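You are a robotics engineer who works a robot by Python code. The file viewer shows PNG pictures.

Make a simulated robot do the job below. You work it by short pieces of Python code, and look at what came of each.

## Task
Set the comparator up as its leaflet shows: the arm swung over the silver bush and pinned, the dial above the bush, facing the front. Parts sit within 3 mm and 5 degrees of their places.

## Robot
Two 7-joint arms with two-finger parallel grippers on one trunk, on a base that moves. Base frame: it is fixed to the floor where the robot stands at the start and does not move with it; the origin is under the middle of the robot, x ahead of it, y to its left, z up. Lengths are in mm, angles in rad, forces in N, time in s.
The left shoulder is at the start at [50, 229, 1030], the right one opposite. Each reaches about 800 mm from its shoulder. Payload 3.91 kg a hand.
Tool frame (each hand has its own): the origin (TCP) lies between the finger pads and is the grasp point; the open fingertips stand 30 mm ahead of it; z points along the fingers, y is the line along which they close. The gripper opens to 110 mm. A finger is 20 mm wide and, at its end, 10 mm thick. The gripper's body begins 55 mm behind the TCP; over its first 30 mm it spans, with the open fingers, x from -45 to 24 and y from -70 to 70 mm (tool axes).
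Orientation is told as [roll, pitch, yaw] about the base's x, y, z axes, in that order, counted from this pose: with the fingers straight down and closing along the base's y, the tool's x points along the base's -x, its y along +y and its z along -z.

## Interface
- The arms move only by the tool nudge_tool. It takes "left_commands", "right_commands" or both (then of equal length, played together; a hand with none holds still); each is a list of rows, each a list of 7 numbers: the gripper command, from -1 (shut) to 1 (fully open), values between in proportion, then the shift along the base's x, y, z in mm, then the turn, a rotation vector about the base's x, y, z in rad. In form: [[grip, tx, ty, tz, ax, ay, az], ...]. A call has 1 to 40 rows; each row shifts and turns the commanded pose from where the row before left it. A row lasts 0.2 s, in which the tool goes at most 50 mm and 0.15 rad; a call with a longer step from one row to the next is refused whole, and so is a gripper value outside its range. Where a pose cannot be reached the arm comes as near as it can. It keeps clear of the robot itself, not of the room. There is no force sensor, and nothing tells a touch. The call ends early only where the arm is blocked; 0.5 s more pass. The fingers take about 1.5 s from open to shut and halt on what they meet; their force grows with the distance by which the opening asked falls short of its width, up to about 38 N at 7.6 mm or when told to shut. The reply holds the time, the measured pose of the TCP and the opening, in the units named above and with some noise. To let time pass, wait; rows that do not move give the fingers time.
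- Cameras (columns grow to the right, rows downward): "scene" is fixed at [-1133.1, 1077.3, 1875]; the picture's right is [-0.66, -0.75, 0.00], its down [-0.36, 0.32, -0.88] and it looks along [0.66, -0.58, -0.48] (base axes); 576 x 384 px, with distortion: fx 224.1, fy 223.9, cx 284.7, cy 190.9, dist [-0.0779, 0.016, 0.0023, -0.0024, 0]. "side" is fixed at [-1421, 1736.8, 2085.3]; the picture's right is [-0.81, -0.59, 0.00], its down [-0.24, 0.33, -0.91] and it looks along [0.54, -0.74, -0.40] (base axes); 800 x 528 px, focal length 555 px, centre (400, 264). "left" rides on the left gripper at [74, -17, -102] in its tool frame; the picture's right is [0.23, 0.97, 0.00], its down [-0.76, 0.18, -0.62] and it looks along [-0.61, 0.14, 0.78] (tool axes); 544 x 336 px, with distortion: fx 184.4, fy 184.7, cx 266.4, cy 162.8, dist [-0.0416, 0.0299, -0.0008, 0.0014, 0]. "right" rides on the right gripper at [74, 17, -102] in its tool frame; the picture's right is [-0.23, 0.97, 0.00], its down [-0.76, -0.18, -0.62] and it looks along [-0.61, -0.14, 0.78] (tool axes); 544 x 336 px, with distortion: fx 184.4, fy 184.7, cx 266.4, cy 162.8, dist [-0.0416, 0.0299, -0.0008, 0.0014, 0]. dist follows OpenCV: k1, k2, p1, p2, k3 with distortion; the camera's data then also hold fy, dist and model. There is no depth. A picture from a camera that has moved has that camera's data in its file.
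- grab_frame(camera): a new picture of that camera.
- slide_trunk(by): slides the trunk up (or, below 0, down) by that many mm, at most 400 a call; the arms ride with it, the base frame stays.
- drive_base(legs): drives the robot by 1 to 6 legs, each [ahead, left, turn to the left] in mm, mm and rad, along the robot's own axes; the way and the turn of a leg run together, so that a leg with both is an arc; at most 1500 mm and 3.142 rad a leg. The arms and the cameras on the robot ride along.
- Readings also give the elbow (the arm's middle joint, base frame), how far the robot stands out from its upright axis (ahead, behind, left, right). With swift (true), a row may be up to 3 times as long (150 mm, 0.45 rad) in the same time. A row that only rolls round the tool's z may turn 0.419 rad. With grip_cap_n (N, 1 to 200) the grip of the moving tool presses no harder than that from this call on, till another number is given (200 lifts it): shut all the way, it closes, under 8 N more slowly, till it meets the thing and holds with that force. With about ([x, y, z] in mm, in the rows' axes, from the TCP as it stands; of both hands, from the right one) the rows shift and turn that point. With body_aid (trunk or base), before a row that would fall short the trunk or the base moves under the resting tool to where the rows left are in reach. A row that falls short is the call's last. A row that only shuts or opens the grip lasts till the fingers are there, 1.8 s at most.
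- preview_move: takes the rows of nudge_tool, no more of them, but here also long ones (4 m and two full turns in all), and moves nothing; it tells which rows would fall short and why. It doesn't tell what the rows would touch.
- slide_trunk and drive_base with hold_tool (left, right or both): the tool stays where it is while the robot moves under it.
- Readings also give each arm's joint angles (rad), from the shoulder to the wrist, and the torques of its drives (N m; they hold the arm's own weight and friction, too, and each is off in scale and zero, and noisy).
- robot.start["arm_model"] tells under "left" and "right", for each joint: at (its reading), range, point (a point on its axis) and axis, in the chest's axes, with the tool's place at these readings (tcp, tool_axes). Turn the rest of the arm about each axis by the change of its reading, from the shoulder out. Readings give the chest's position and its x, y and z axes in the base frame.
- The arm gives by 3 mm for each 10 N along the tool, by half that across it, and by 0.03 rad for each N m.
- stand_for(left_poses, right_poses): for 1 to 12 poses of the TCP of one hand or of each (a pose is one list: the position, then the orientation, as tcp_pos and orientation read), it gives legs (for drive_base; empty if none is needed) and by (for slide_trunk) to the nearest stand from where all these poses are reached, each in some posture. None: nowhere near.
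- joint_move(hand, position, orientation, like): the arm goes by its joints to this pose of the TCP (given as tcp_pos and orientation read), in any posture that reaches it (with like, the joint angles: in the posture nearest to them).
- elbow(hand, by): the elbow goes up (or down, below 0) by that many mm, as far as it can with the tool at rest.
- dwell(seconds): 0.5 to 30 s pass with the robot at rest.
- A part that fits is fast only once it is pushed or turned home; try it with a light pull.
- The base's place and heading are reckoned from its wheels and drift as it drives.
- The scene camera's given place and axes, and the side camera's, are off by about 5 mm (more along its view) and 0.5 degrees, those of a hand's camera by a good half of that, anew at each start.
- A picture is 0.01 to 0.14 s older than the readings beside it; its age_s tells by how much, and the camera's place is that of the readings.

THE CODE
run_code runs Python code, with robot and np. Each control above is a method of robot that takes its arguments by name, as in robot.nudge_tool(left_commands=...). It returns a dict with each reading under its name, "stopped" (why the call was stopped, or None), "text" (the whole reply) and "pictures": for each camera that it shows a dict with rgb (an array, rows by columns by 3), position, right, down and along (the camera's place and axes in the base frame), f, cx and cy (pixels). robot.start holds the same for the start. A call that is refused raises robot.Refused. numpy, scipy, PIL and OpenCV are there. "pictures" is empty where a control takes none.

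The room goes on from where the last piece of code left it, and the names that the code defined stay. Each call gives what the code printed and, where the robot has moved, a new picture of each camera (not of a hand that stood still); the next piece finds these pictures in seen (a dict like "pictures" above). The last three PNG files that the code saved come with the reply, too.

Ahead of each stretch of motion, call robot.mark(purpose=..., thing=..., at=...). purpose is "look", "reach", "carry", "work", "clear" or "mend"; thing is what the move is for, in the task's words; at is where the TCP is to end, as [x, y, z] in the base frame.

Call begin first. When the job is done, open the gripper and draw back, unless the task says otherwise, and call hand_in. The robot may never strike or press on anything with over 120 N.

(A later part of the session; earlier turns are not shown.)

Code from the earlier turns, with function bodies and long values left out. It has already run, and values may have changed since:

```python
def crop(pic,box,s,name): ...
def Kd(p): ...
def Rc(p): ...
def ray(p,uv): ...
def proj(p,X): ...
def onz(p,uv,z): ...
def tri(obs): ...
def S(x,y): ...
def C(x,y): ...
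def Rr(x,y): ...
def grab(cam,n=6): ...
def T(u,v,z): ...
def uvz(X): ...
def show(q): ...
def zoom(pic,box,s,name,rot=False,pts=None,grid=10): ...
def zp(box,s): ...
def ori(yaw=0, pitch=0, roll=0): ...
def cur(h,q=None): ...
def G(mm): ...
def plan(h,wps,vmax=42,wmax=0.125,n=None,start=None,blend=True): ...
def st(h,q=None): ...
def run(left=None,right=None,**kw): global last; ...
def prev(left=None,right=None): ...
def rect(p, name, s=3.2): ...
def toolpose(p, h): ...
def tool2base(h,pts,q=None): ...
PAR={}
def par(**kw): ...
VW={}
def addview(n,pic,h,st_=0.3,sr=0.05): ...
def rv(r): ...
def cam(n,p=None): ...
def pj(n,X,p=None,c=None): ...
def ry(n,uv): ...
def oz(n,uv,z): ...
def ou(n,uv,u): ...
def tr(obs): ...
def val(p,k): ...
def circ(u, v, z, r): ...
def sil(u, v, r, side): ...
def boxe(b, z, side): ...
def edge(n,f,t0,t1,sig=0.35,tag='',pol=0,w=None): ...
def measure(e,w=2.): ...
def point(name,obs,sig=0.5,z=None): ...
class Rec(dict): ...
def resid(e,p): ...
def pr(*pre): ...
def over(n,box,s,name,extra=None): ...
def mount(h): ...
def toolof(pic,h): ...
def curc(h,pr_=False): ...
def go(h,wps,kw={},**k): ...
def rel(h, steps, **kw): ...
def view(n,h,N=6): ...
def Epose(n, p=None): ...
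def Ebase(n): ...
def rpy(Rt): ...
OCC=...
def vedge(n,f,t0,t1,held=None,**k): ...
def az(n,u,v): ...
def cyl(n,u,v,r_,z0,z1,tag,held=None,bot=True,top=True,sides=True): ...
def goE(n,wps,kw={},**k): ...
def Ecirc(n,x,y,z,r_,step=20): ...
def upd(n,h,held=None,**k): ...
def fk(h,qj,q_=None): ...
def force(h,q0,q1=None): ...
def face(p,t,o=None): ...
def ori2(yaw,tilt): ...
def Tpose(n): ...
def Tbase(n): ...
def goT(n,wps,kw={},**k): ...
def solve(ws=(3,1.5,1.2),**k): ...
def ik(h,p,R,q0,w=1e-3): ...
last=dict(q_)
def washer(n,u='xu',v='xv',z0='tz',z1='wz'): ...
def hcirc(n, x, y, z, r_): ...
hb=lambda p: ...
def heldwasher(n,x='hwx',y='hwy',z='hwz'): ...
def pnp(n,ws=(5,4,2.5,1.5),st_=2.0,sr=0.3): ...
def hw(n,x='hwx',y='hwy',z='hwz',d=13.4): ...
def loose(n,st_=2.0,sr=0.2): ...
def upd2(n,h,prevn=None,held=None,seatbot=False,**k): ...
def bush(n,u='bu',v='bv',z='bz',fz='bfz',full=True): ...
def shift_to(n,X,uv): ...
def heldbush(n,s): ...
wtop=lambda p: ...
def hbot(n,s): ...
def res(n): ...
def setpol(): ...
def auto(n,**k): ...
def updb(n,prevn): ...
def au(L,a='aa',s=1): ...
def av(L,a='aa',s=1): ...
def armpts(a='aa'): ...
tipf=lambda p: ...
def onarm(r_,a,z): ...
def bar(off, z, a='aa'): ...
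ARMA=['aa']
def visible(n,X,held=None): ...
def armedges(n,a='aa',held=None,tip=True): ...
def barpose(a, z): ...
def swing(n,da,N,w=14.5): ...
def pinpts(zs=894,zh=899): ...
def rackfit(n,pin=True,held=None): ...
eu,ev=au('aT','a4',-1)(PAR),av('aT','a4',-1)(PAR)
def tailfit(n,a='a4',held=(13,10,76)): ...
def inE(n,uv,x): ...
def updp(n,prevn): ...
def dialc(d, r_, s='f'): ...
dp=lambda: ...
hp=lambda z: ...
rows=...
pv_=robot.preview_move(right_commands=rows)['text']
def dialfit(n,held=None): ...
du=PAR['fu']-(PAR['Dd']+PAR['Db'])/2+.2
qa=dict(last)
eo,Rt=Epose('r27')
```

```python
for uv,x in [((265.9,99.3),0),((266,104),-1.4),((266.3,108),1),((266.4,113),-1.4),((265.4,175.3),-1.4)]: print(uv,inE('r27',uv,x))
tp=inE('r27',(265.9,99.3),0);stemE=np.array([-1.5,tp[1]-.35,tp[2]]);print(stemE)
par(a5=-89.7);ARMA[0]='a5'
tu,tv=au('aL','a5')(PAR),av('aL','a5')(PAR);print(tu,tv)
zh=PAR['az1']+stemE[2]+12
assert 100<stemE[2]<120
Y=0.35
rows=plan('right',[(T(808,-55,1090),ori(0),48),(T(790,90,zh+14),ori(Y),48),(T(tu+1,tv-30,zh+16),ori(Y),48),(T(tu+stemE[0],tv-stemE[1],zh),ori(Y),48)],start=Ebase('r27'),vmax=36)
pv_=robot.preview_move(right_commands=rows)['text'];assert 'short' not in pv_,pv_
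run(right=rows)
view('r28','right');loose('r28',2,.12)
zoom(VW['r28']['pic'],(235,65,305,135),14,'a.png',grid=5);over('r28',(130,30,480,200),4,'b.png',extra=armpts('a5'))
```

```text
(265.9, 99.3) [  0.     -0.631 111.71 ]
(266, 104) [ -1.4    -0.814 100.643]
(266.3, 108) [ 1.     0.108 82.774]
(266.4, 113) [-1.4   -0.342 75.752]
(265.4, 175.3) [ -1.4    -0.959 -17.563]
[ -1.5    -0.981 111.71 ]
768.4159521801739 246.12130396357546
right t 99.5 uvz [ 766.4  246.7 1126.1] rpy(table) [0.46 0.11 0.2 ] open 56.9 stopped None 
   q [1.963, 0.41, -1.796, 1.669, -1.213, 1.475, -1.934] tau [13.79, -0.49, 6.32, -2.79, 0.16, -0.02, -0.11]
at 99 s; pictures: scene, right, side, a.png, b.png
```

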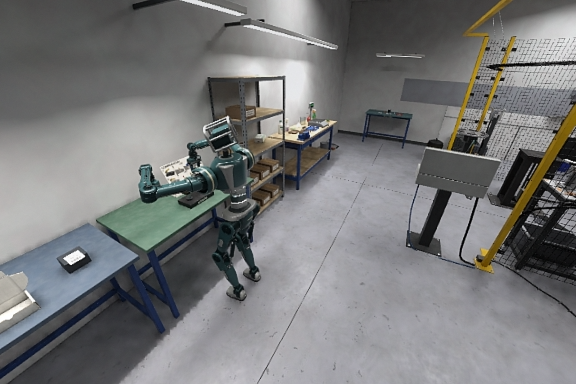

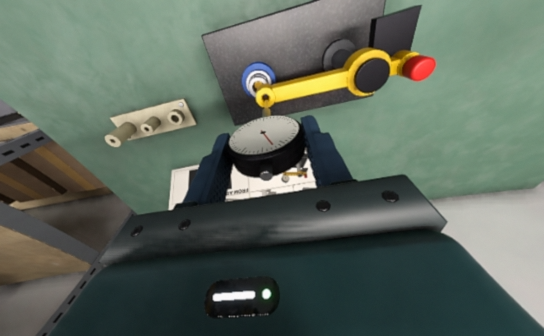

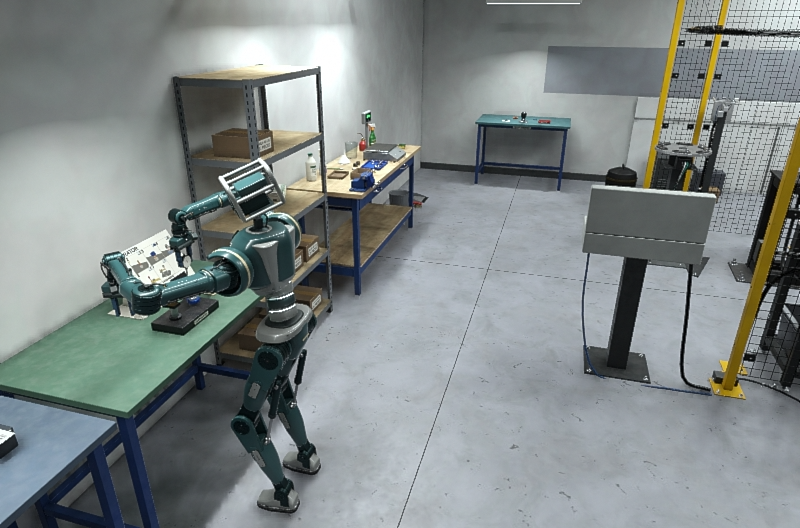

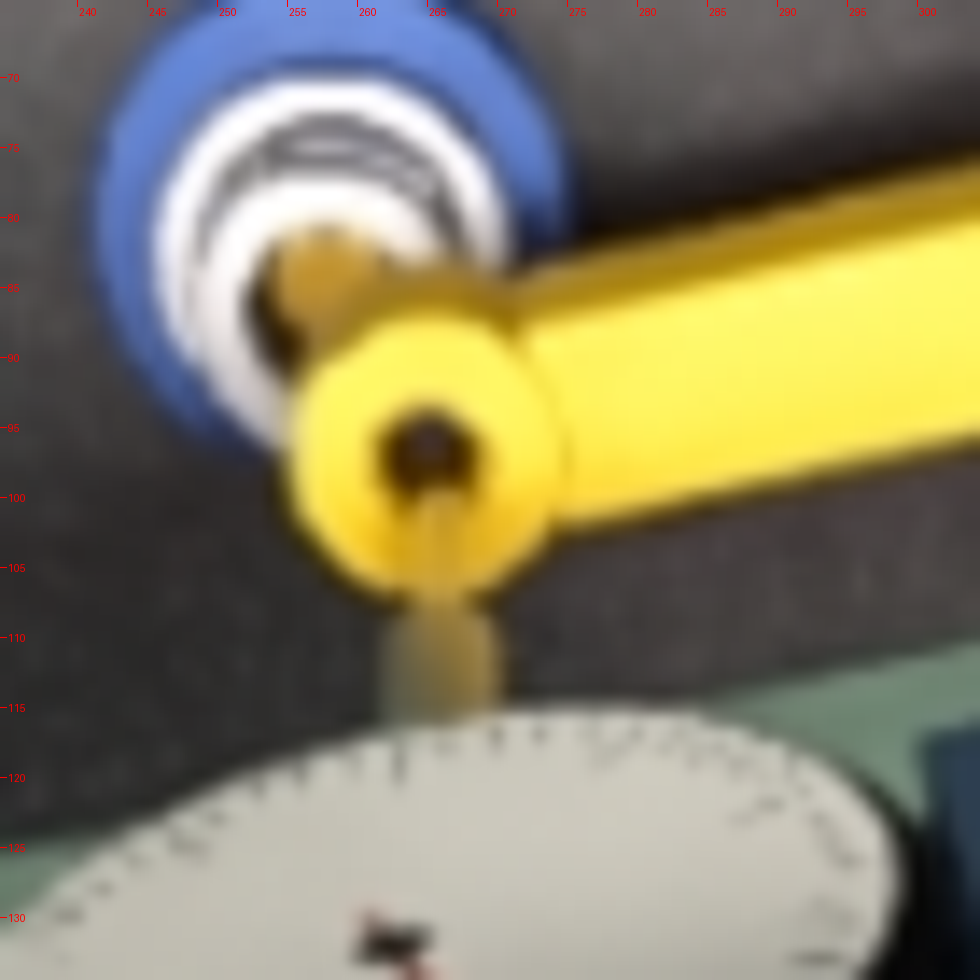

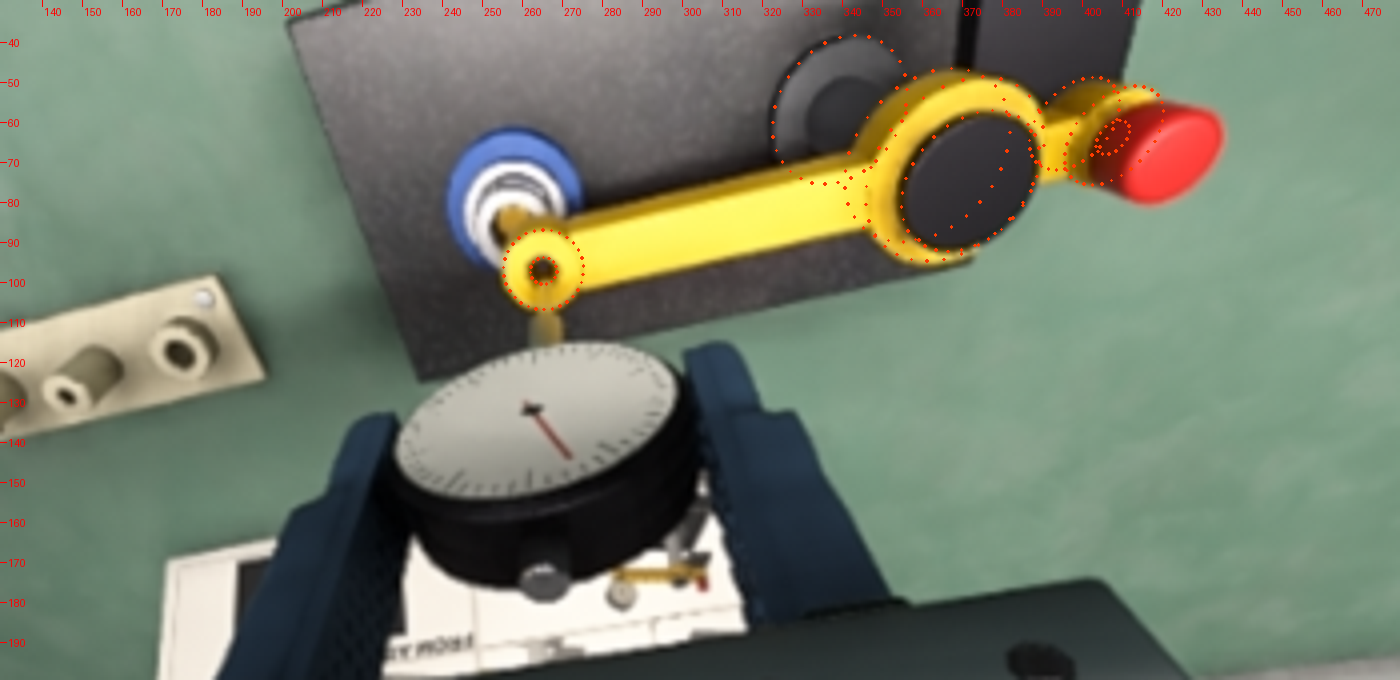

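```python
OCC['tail']=('c',au('aT','a5',-1),av('aT','a5',-1),'aQ','az0',1026)
def tipfit(n,a='a5'):
    U_,V_=au('aL',a),av('aL',a);H=(30,-18,48)
    vedge(n,circ(U_,V_,'az1','aR'),140,325,H,tag='tipR',w=2);vedge(n,bar(1,lambda p:p['az1']-2,a),28,104,H,tag='bar');vedge(n,circ('cu','cv','cz','cR'),-40,130,H,tag='cap')
def updd(n,prevn=None,full=False):
    if n not in VW: view(n,'right')
    loose(n,2,.12)
    if prevn:
        for a in 'tr':
            for i in range(3): PAR[f'{n}_{a}{i}']=PAR[f'{prevn}_{a}{i}']*.5
    auto(n,held=(30,-18,50),seat=False);pnp(n,ws=(4,3,2),sr=.12);tipfit(n)
    if full: edge(n,circ(au('aL','a5'),av('aL','a5'),lambda p:p['az1']-.7,'ar'),50,310,tag='tipr');solve((1.5,1.2))
    else: pnp(n,ws=(2,1.5,1.2),sr=.12)
    res(n);eo,Rt=Epose(n);tgt=np.array([au('aL','a5')(PAR),av('aL','a5')(PAR),PAR['az1']])
    print(eo,rpy(Rt),'plunger',eo+Rt@stemE,'collar',eo+Rt@np.array([-1.5,-.9,52.6]),'eye',tgt);return eo,Rt,tgt
par(k3z=919,k3r=4.8)
edge('r27',circ('k3u','k3v','k3z','k3R'),60,300,tag='k3top');edge('r27',circ('k3u','k3v','k3z','k3r'),30,330,tag='k3hole')
eo,Rt,tgt=updd('r28',full=True);pr('a5','aL','ar','az1','k3','b2')
d=tgt+[0,0,-8]-(eo+Rt@stemE);print(d);assert np.hypot(*d[:2])<4
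qa=dict(last)
rel('right',[(48,d[0]*.6,d[1]*.6,-3),(48,0,0,-5),(48,0,0,-6),(48,0,0,d[2]+14)])
print('F',force('right',qa))
eo,Rt,tgt=updd('r29','r28');over('r29',(235,65,305,135),14,'a.png')
```

```text
BF 30 / 30 -0.06 0.07 | BB 30 / 30 0.07 0.12 | BL 4 / 4 -0.05 0.10 | BR 30 / 30 0.13 0.21 | KF 30 / 30 0.02 0.14 | KB 30 / 30 -0.06 0.10 | KL 13 / 13 -0.08 0.07 | KR 5 / 5 -0.08 0.03 | k1bot 8 / 8 0.02 0.19 | k2bot 6 / 6 -0.08 0.06 | k2sil 3 / 4 0.07 0.03 | k2sil 4 / 4 -0.13 0.38 | k3bot 7 / 7 0.01 0.09 | k3sil 8 / 9 -0.09 0.44 | k3sil 8 / 9 0.02 0.07 | tipR 6 / 6 -0.04 0.17 | bar 25 / 25 -0.03 0.10 | cap 25 / 25 -0.08 0.13 | tipr 7 / 7 0.15 0.12 | 
[ 767.219  247.829 1126.97 ] [0.073 0.225 0.214] plunger [ 768.283  246.994 1015.254] collar [ 768.515  247.001 1074.363] eye [ 768.195  246.084 1004.454]
k3u=811.02(0.42)  k3v=-79.95(0.41)  k3R=13.90(0.04)  k3z=916.27(1.53)  b2u=768.10(0.63)  b2v=233.41(0.40)  b2z=949.32(1.50)  aL=119.77(0.24)  az1=1004.45(1.27)  ar=4.16(0.09)  a5=-89.85(0.14)  k3r=4.43(0.19)
[ -0.087  -0.91  -18.8  ]
right t 100.5 uvz [ 767.9  246.6 1108.6] rpy(table) [0.4  0.11 0.31] open 56.9 stopped None 
   q [1.934, 0.412, -1.812, 1.686, -1.243, 1.443, -1.923] tau [14.47, -0.18, 6.07, -2.21, 0.11, 0.01, -0.03]
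right by camera [ 767.56  247.06 1107.22] [0.43 0.28 0.36]
F [-0.2 -0.4  0.3]
BF 30 / 30 -0.05 0.07 | BB 23 / 24 0.03 0.15 | BL 4 / 4 0.04 0.05 | BR 30 / 30 0.08 0.22 | KF 30 / 30 -0.02 0.14 | KB 30 / 30 -0.07 0.12 | KL 13 / 13 -0.11 0.06 | KR 5 / 5 -0.13 0.07 | k1bot 8 / 8 0.05 0.14 | k2bot 6 / 6 -0.12 0.08 | k2sil 3 / 4 0.10 0.03 | k2sil 5 / 5 -0.08 0.32 | k3bot 8 / 8 -0.09 0.09 | k3sil 9 / 10 -0.06 0.37 | k3sil 9 / 10 -0.01 0.14 | bar 26 / 26 -0.03 0.11 | cap 27 / 27 -0.02 0.11 | 
[ 767.246  247.931 1108.902] [0.076 0.26  0.243] plunger [768.242 247.102 997.185] collar [ 768.51   247.106 1056.294] eye [ 768.195  246.084 1004.454]
at 101 s; pictures: scene, right, side, a.png
```

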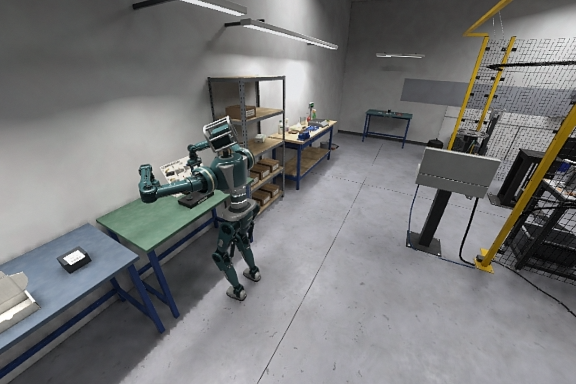

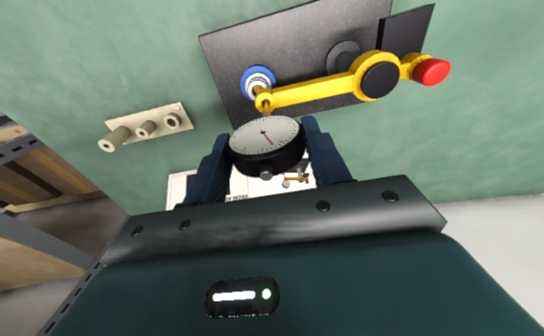

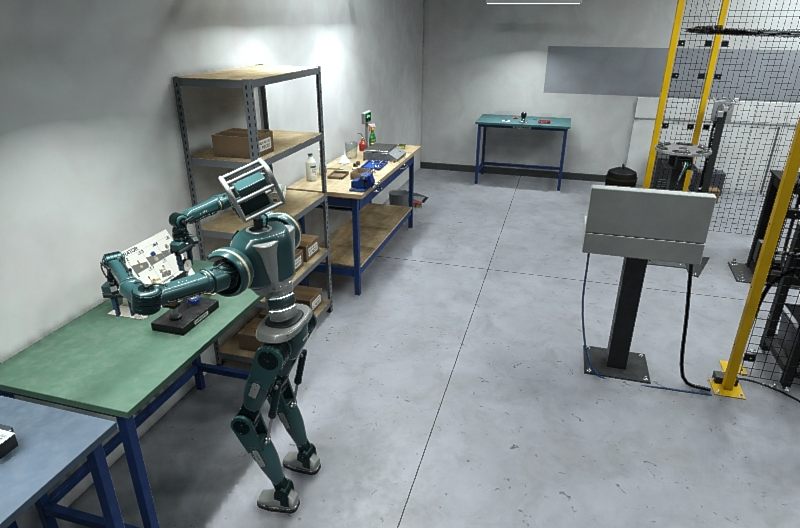

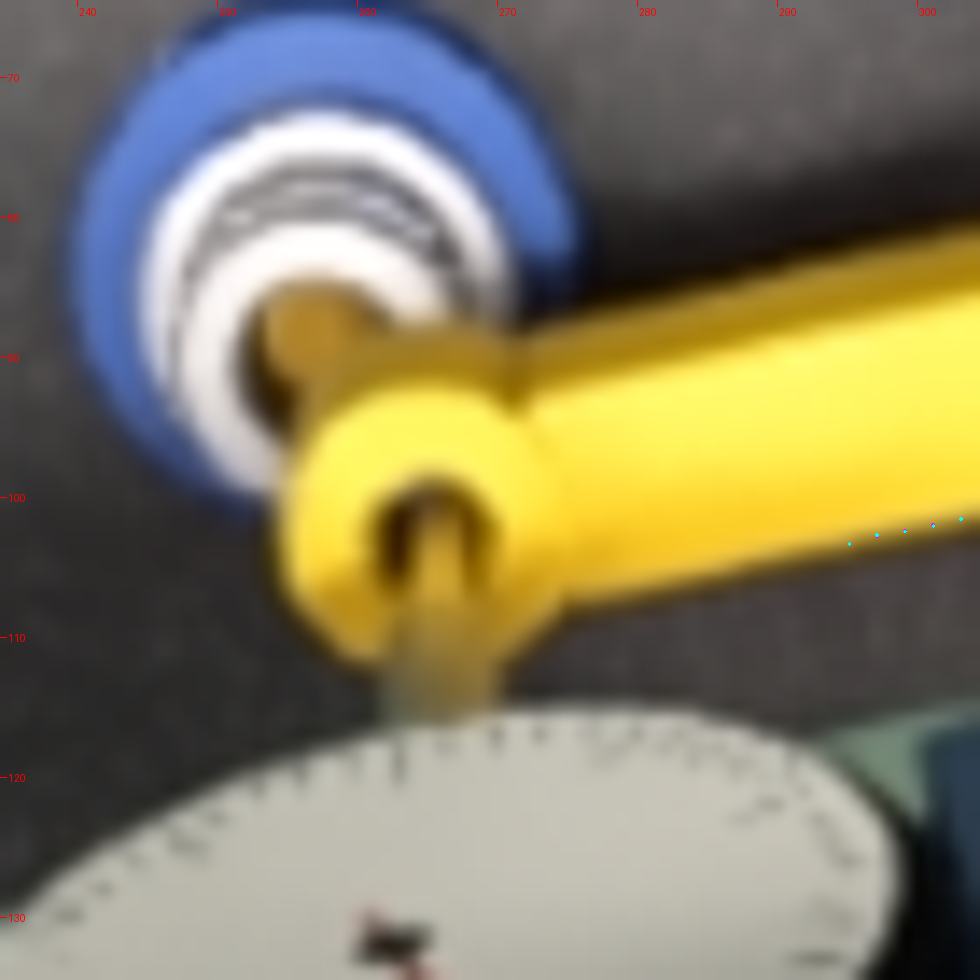

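```python
rel('right',[(48,-0.1,-0.7,-4),(48,0,-0.1,-6),(48,0,0,-6),(48,0,0,-4),(48,0,0,-3),(48,0,0,-3),(48,0,0,-3)])
print('F',force('right',qa))
eo,Rt,tgt=updd('r30','r29');over('r30',(225,65,310,190),9,'a.png')
```

```text
right t 102.4 uvz [ 768.7  245.  1079. ] rpy(table) [0.4  0.11 0.31] open 56.9 stopped None 
   q [1.883, 0.414, -1.84, 1.702, -1.295, 1.396, -1.911] tau [14.98, -0.27, 6.15, -2.03, 0.14, 0.02, -0.04]
right by camera [ 769.69  245.46 1078.53] [0.33 0.29 0.26]
F [-0.5 -0.5  1.1]
BF 30 / 30 -0.05 0.09 | BB 25 / 25 -0.02 0.14 | BL 4 / 4 0.13 0.16 | BR 30 / 30 0.04 0.22 | KF 30 / 30 0.00 0.10 | KB 30 / 30 -0.08 0.08 | KL 14 / 14 -0.11 0.07 | KR 6 / 6 -0.11 0.07 | k1bot 9 / 9 0.05 0.17 | k2bot 7 / 7 -0.16 0.09 | k2sil 5 / 5 -0.00 0.12 | k2sil 5 / 5 -0.16 0.37 | k3bot 8 / 8 -0.06 0.04 | k3sil 11 / 11 -0.06 0.46 | k3sil 12 / 12 0.06 0.16 | bar 20 / 20 -0.19 0.06 | cap 30 / 30 -0.07 0.18 | 
[ 767.764  246.866 1079.05 ] [0.085 0.208 0.233] plunger [768.861 246.055 967.334] collar [ 769.076  246.049 1026.443] eye [ 768.195  246.084 1004.454]
at 102 s; pictures: scene, right, side, a.png
```

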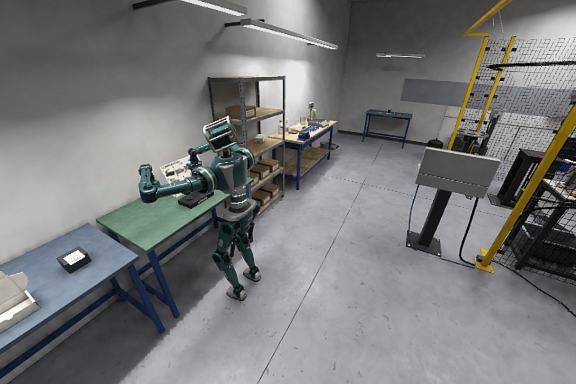

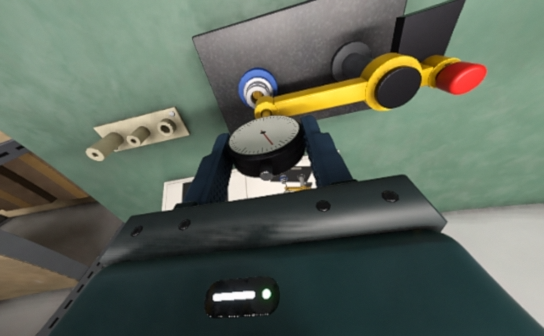

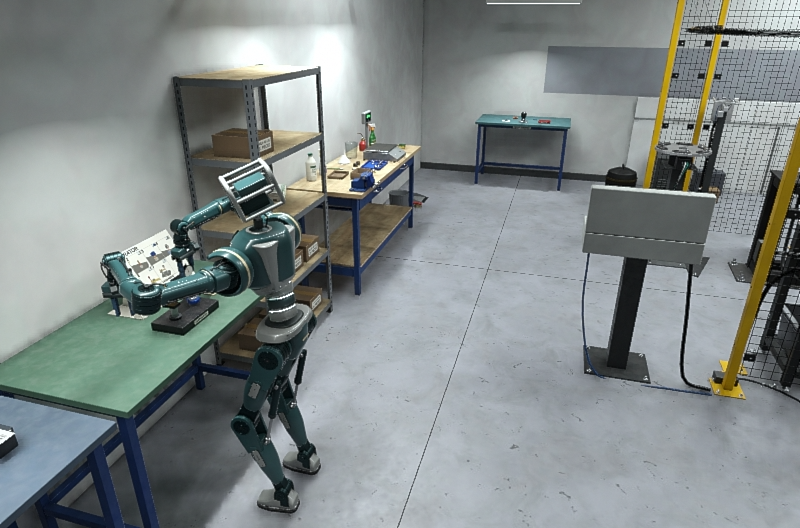

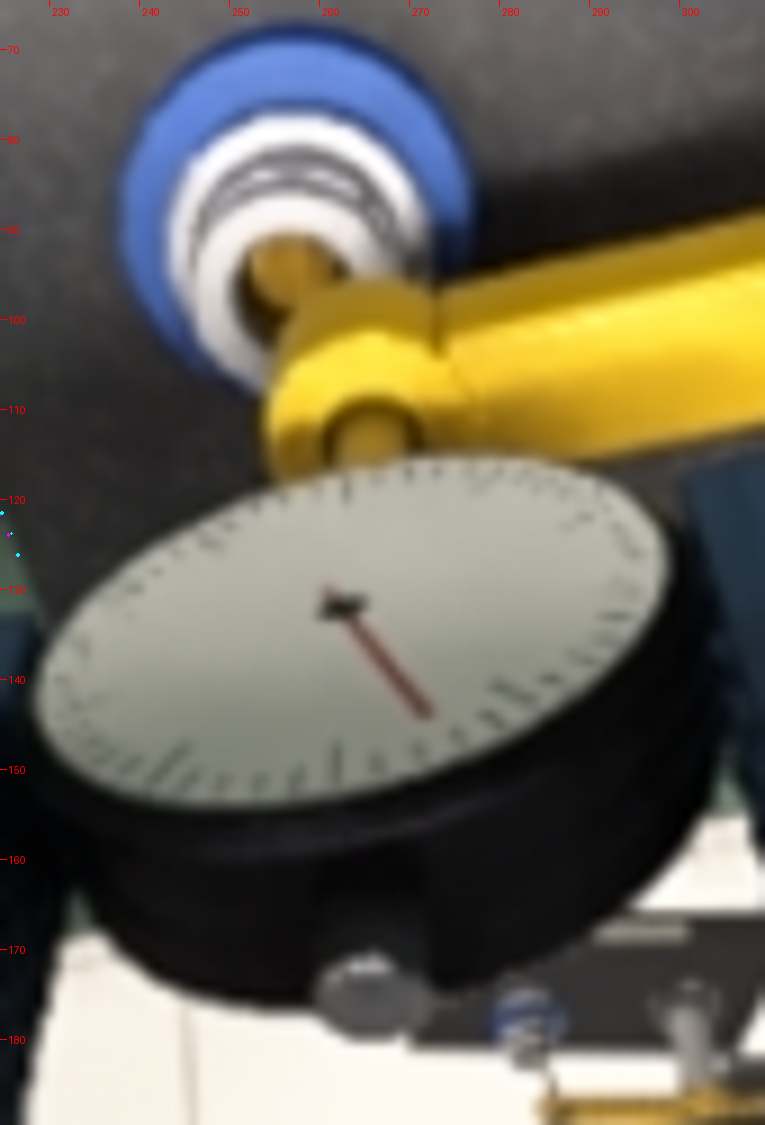

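```python
robot.mark(purpose='work',thing='dial',at=list(T(768,246,1059)))
rel('right',[(48,-0.3,0,-4),(48,0,0,-5),(48,0,0,-4),(48,0,0,-3),(48,0,0,-3),(48,0,0,-2),(48,0,0,-1.5)])
print('F',force('right',qa))
eo,Rt,tgt=updd('r31','r30');print('eye top in E z',((tgt-eo)@Rt),'socket top was',Epose('r26')[0][2]-PAR['k3z'])
over('r31',(225,65,310,190),9,'a.png')
```

```text
right t 104.1 uvz [ 767.1  244.7 1059.1] rpy(table) [0.4  0.11 0.31] open 56.9 stopped None 
   q [1.85, 0.414, -1.859, 1.712, -1.333, 1.363, -1.899] tau [13.36, -0.5, 5.07, -1.3, 0.17, -0.06, -0.04]
right by camera [ 768.83  245.88 1059.13] [0.34 0.14 0.33]
F [-0.8 -0.  -2.8]
BF 30 / 30 0.00 0.09 | BB 18 / 18 0.00 0.10 | BL 5 / 7 -0.07 0.06 | BR 30 / 30 0.01 0.19 | KF 30 / 30 0.01 0.12 | KB 8 / 8 -0.12 0.08 | KB 25 / 25 -0.05 0.10 | KL 15 / 15 -0.14 0.08 | KR 6 / 6 -0.04 0.05 | k1bot 9 / 9 -0.06 0.12 | k2bot 7 / 7 -0.20 0.11 | k2sil 5 / 6 0.11 0.08 | k2sil 6 / 6 -0.10 0.37 | k3bot 7 / 9 -0.15 0.15 | k3sil 11 / 12 -0.17 0.38 | k3sil 12 / 13 0.01 0.17 | bar 22 / 22 -0.06 0.10 | cap 30 / 30 -0.11 0.10 | 
[ 766.684  246.663 1059.154] [0.106 0.161 0.229] plunger [767.873 245.893 947.439] collar [ 768.04   245.866 1006.549] eye [ 768.195  246.084 1004.454]
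eye top in E z [-1.662 -0.686 54.695] socket top was 55.8488529856362
at 104 s; pictures: scene, right, side, a.png
```

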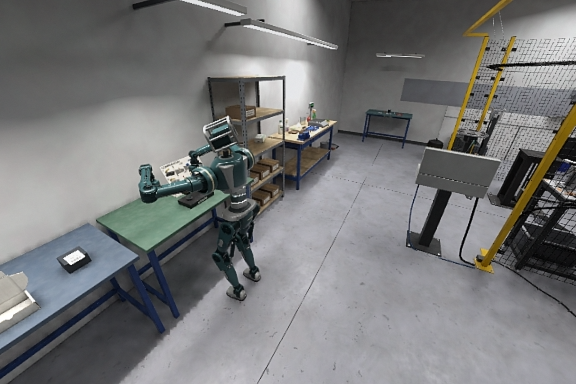

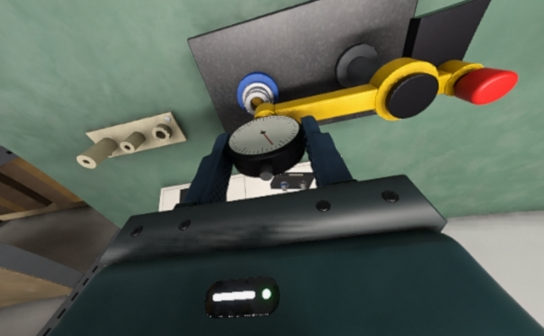

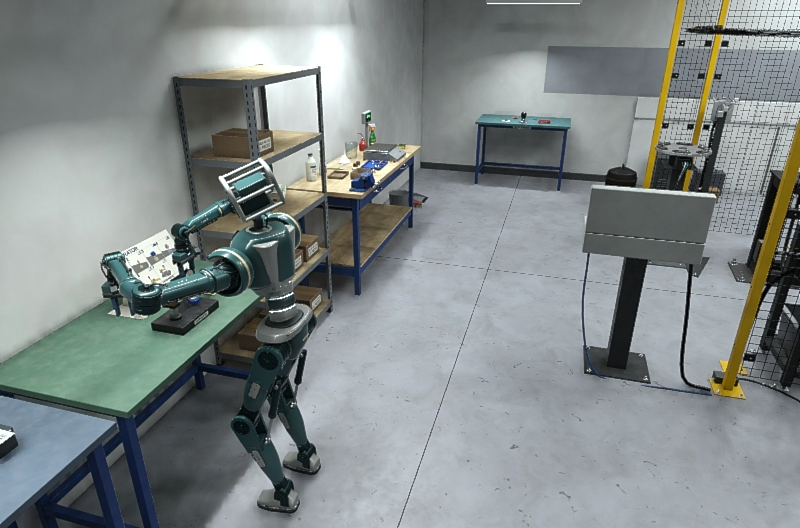

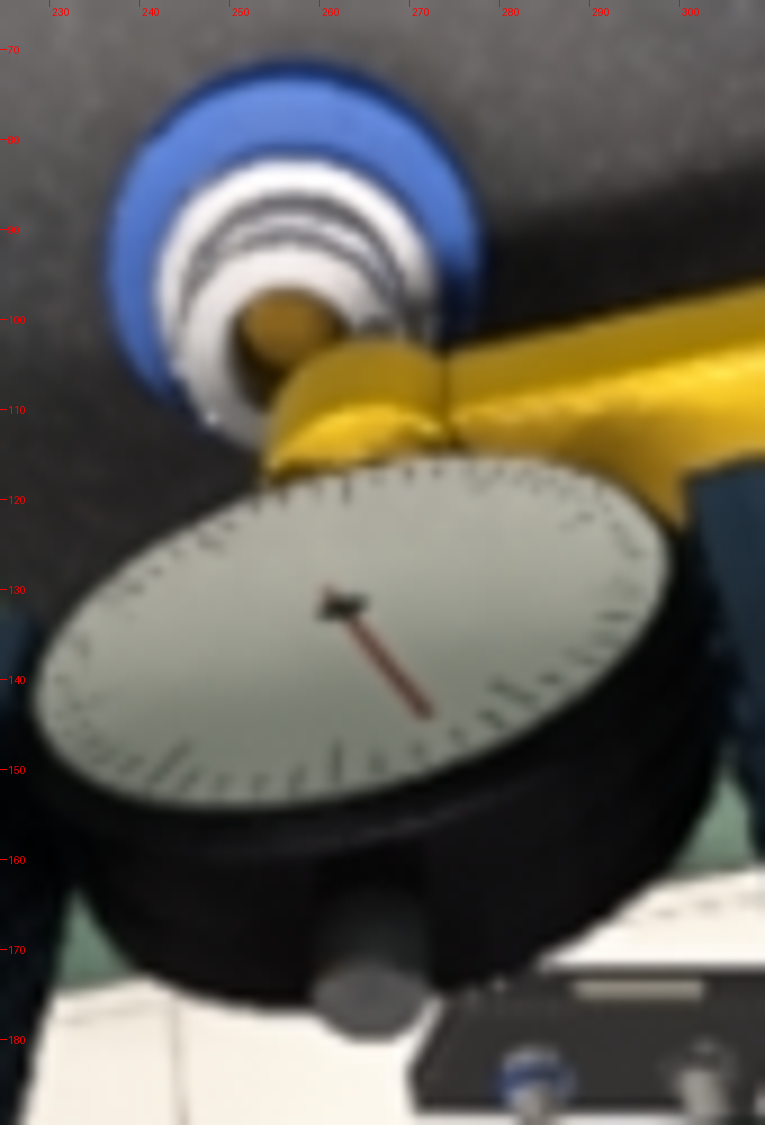

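```python
rel('right',[(48,0,0,-1.5),(48,0,0,-1.5)])
print('F',force('right',qa))
eo,Rt,tgt=updd('r32','r31');print('eye top in E z',((tgt-eo)@Rt))
```

```text
right t 104.6 uvz [ 766.9  244.7 1059.1] rpy(table) [0.46 0.   0.25] open 56.9 stopped None 
   q [1.848, 0.414, -1.859, 1.712, -1.335, 1.361, -1.897] tau [10.02, -1.85, 3.57, -1.46, 0.12, -0.17, -0.02]
right by camera [ 766.69  245.25 1058.39] [ 0.4  -0.01  0.33]
F [-0.2  1.1 -9.9]
BF 30 / 30 0.02 0.09 | BB 18 / 18 0.00 0.12 | BL 6 / 9 -0.07 0.14 | BR 30 / 30 0.06 0.23 | KF 30 / 30 0.01 0.10 | KB 8 / 8 -0.12 0.13 | KB 24 / 24 -0.02 0.09 | KL 15 / 15 -0.14 0.07 | KR 6 / 6 -0.06 0.04 | k1bot 9 / 9 -0.04 0.14 | k2bot 7 / 7 -0.15 0.11 | k2sil 5 / 6 0.03 0.04 | k2sil 5 / 6 0.05 0.08 | k3bot 7 / 9 -0.10 0.11 | k3sil 12 / 12 -0.09 0.50 | k3sil 12 / 13 0.01 0.20 | bar 22 / 22 -0.05 0.09 | cap 30 / 30 -0.09 0.10 | 
[ 766.507  246.588 1059.193] [0.107 0.004 0.246] plunger [768.002 245.822 947.481] collar [ 768.006  245.793 1006.592] eye [ 768.195  246.084 1004.454]
eye top in E z [-1.69  -0.613 54.738]
at 105 s; pictures: scene, side
```

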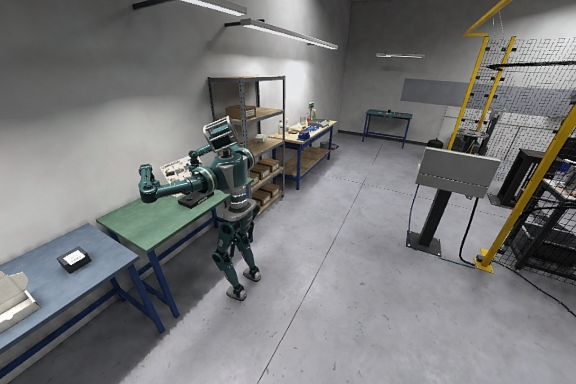

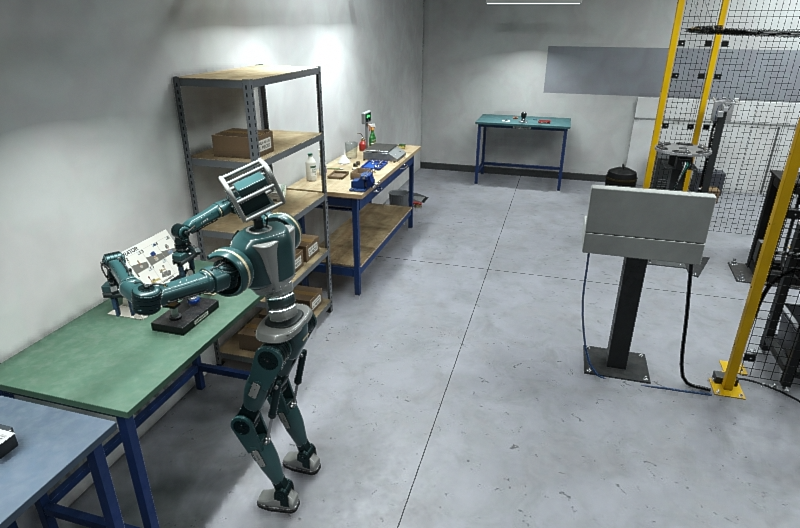

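```python
robot.mark(purpose='clear',thing='dial',at=list(T(655,240,1095)))
rel('right',[(48,0,0,2.5),(48,0,0,2),(86,0,0,0)])
p_,R_=Ebase('r32')
rows=plan('right',[(T(745,246.5,1068),ori(0.3),88),(T(700,244,1085),ori(0,10),100),(T(655,240,1090),ori(0,22),110)],start=(p_,R_),vmax=26)
pv_=robot.preview_move(right_commands=rows)['text'];assert 'short' not in pv_,pv_
run(right=rows)
view('r33','right',10);loose('r33',2,.12)
zoom(VW['r33']['pic'],(200,30,420,190),6,'a.png',rot=True)
s3=grab('side',8);zoom(s3,(140,255,235,340),11,'b.png')
```

```text
right t 105.7 uvz [ 767.   244.8 1058.6] rpy(table) [0.34 0.06 0.25] open 86.3 stopped None 
   q [1.871, 0.408, -1.88, 1.714, -1.316, 1.347, -1.901] tau [14.13, -0.93, 5.98, -2.26, 0.22, 0.15, -0.08]
right by camera [ 766.63  245.32 1057.92] [0.34 0.07 0.33]
right t 107.7 uvz [ 657.6  238.3 1089.3] rpy(table) [  0.11 -21.89   0.25] open 108.4 stopped None 
   q [2.089, 0.454, -1.885, 2.356, -1.667, 1.304, -1.239] tau [10.68, -0.85, 4.78, -2.04, -0.2, 0.25, -0.03]
at 108 s; pictures: scene, right, side, a.png, b.png
```

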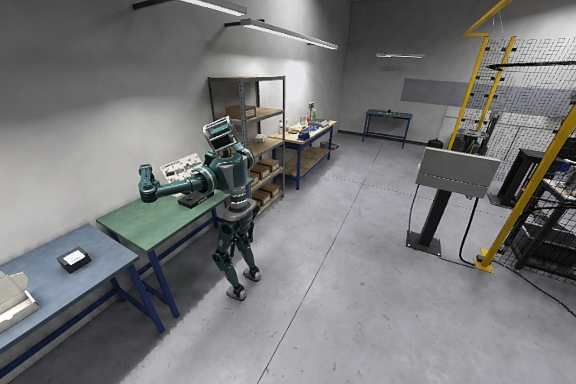

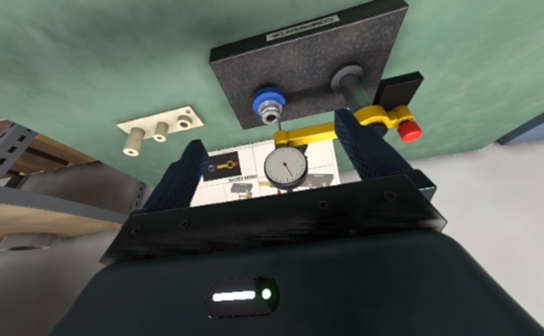

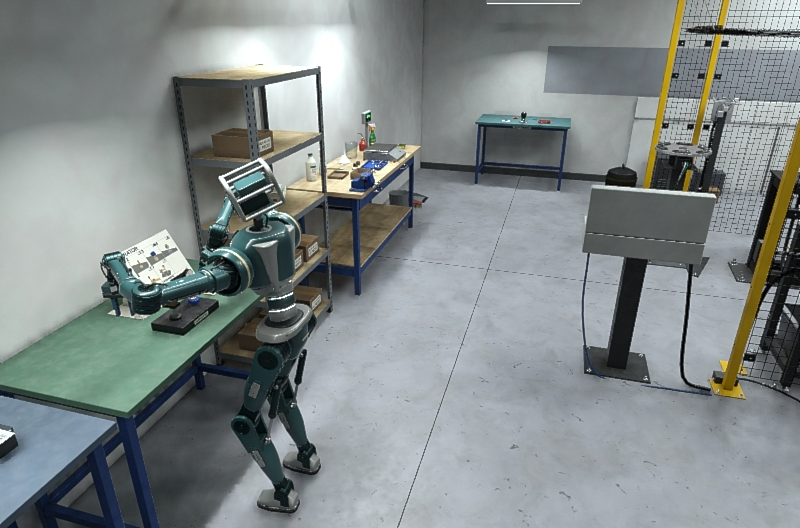

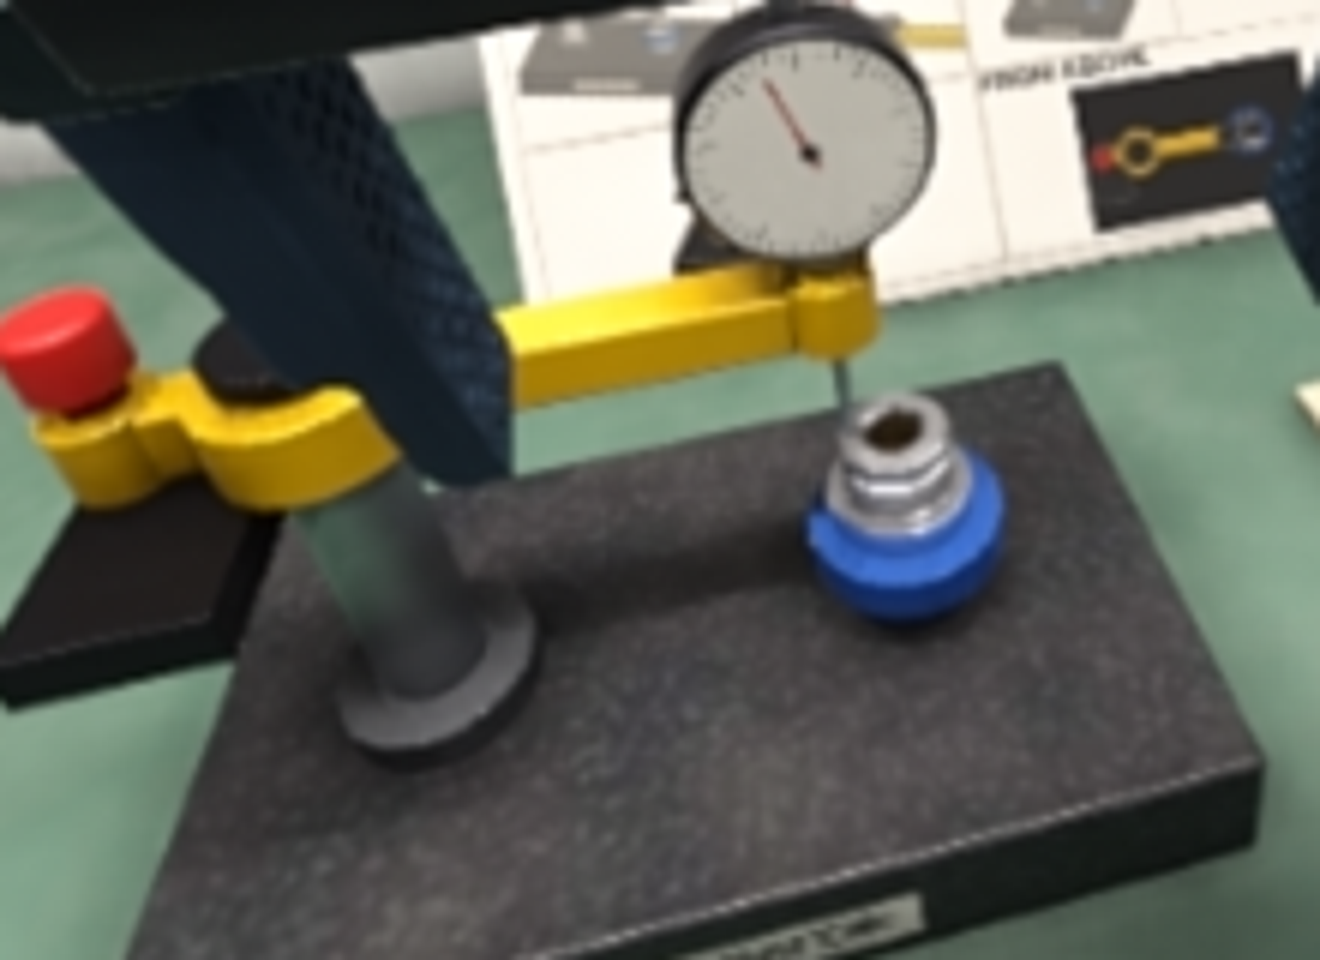

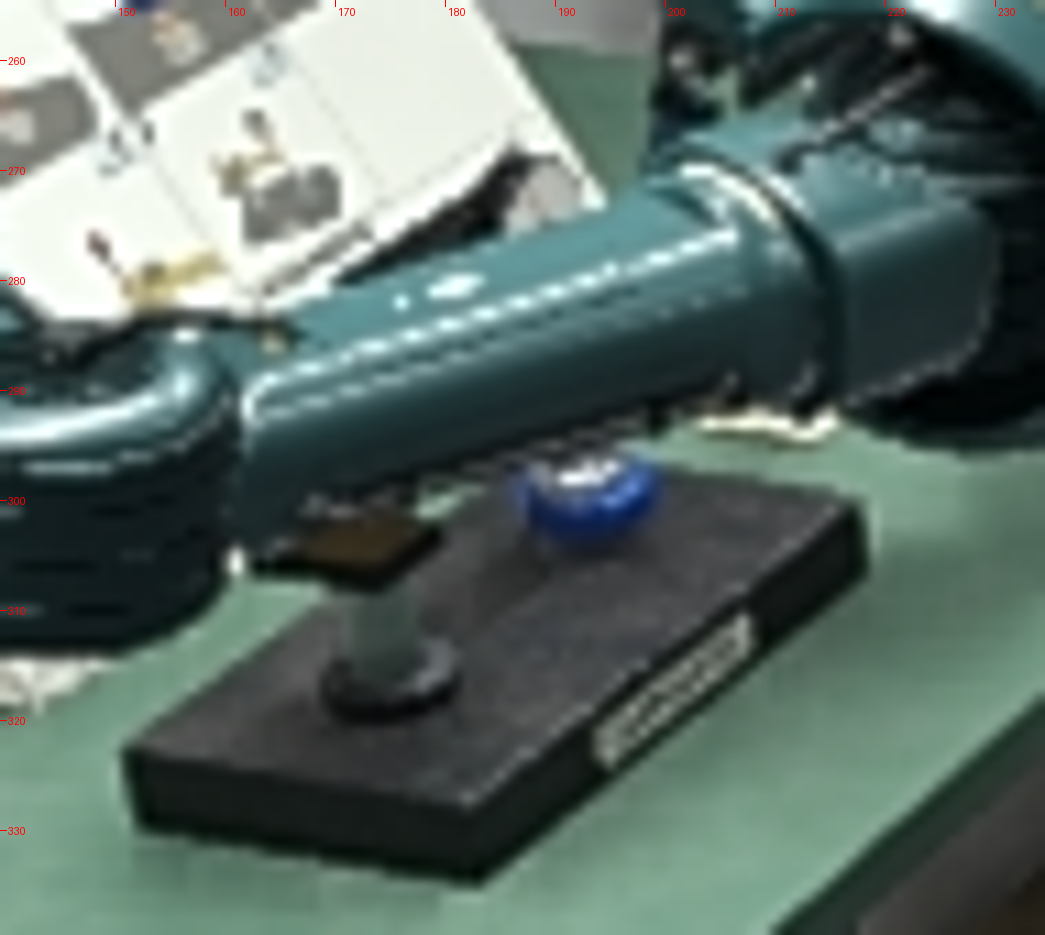

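```python
n='r33';VW[n]['open']=108
auto(n,seat=False);pnp(n,ws=(4,3,2,1.2),sr=.12);res(n)
par(Fu=(tgt[0],1.),Fv=tgt[1],Fz=1059.2-18.1,Fy=(0,15))
edge(n,dialc('Dd','Dr','F'),0,352,tag='face2')
par(b3u=768.2,b3v=233.4,b3z=949,w3u=768.6,w3v=233.8,w3z=920,w3b=906.5,n3u=eu,n3v=(ev,1.),n3z=1025.2)
a=az(n,'b3u','b3v');edge(n,circ('b3u','b3v','b3z','bR'),a+100,a+260,tag='b3');edge(n,circ('b3u','b3v','b3z','br'),0,340,tag='b3')
edge(n,circ('w3u','w3v','w3z','wR'),a-100,a+100,tag='w3',w=2);edge(n,circ('w3u','w3v','w3b','wR'),a-60,a+60,tag='w3',w=2)
a=az(n,'n3u','n3v');edge(n,circ('n3u','n3v','n3z','nr'),a+100,a+260,tag='n3')
vedge(n,bar(1,lambda p:p['az1']-2,'a5'),45,85,tag='bar')
solve((2.5,2,1.5,1.2));res(n);pr('F','By','b3','b2','w3','n3','su','sv','sz','az1','a5','Bu','Bv');print('eye',au('aL','a5')(PAR),av('aL','a5')(PAR),'tail',au('aT','a5',-1)(PAR),av('aT','a5',-1)(PAR),'bush h',PAR['bz']-PAR['tz'])
over(n,(240,75,320,195),9,'a.png')
zoom(VW[n]['pic'],(240,75,320,195),9,'b.png',rot=True)
zoom(VW['l23']['pic'],(360,100,450,175),12,'c.png',rot=True)
```

```text
BF 30 / 30 0.10 0.08 | BB 7 / 7 -0.17 0.08 | BB 22 / 22 -0.09 0.11 | BL 27 / 30 -0.02 0.12 | BR 30 / 30 -0.10 0.11 | KF 30 / 30 -0.27 0.08 | KB 4 / 4 0.12 0.22 | KB 17 / 17 0.10 0.16 | KL 11 / 11 -0.07 0.06 | KR 7 / 7 -0.07 0.04 | k1bot 7 / 7 -0.20 0.09 | k2bot 6 / 6 -0.30 0.17 | k2sil 5 / 5 0.17 0.24 | k2sil 4 / 5 -0.07 0.07 | k3bot 7 / 7 -0.15 0.14 | k3sil 9 / 9 0.36 0.39 | k3sil 9 / 9 -0.12 0.19 | 
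BF 30 / 30 0.10 0.08 | BB 7 / 7 -0.16 0.08 | BB 22 / 22 -0.06 0.11 | BL 27 / 30 0.01 0.12 | BR 30 / 30 -0.13 0.10 | KF 30 / 30 -0.29 0.08 | KB 4 / 4 0.11 0.22 | KB 17 / 17 0.08 0.16 | KL 11 / 11 -0.07 0.06 | KR 7 / 7 -0.05 0.04 | k1bot 7 / 7 -0.19 0.09 | k2bot 6 / 6 -0.28 0.16 | k2sil 5 / 5 0.20 0.26 | k2sil 4 / 5 -0.06 0.06 | k3bot 7 / 7 -0.14 0.13 | k3sil 9 / 9 0.38 0.40 | k3sil 9 / 9 -0.12 0.22 | face2 28 / 30 -0.20 0.28 | b3 8 / 10 0.22 0.60 | b3 14 / 14 -0.48 0.29 | w3 25 / 25 0.03 0.14 | w3 15 / 16 -0.03 0.17 | n3 10 / 10 -0.11 0.36 | bar 12 / 12 -0.03 0.19 | 
Bu=768.13(0.36)  Bv=295.94(0.35)  By=0.34(0.06)  su=769.04(0.35)  sv=234.18(0.33)  sz=905.27(1.25)  b2u=768.03(0.63)  b2v=233.30(0.40)  b2z=949.59(1.47)  az1=1004.64(1.23)  a5=-89.82(0.11)  Fu=767.71(0.93)  Fv=244.40(0.68)  Fz=1040.96(1.42)  Fy=-2.58(2.54)  b3u=781.03(6.47)  b3v=231.92(0.86)  b3z=935.49(6.12)  w3u=766.53(2.90)  w3v=233.68(0.57)  w3z=920.80(3.81)  w3b=908.76(3.99)  n3u=767.42(1.75)  n3v=407.46(0.99)  n3z=1029.17(1.54)
eye 768.3083964954933 246.06430537611652 tail 767.8135977263845 407.81114142139614 bush h 27.494934555794657
at 108 s; pictures: a.png, b.png, c.png
```

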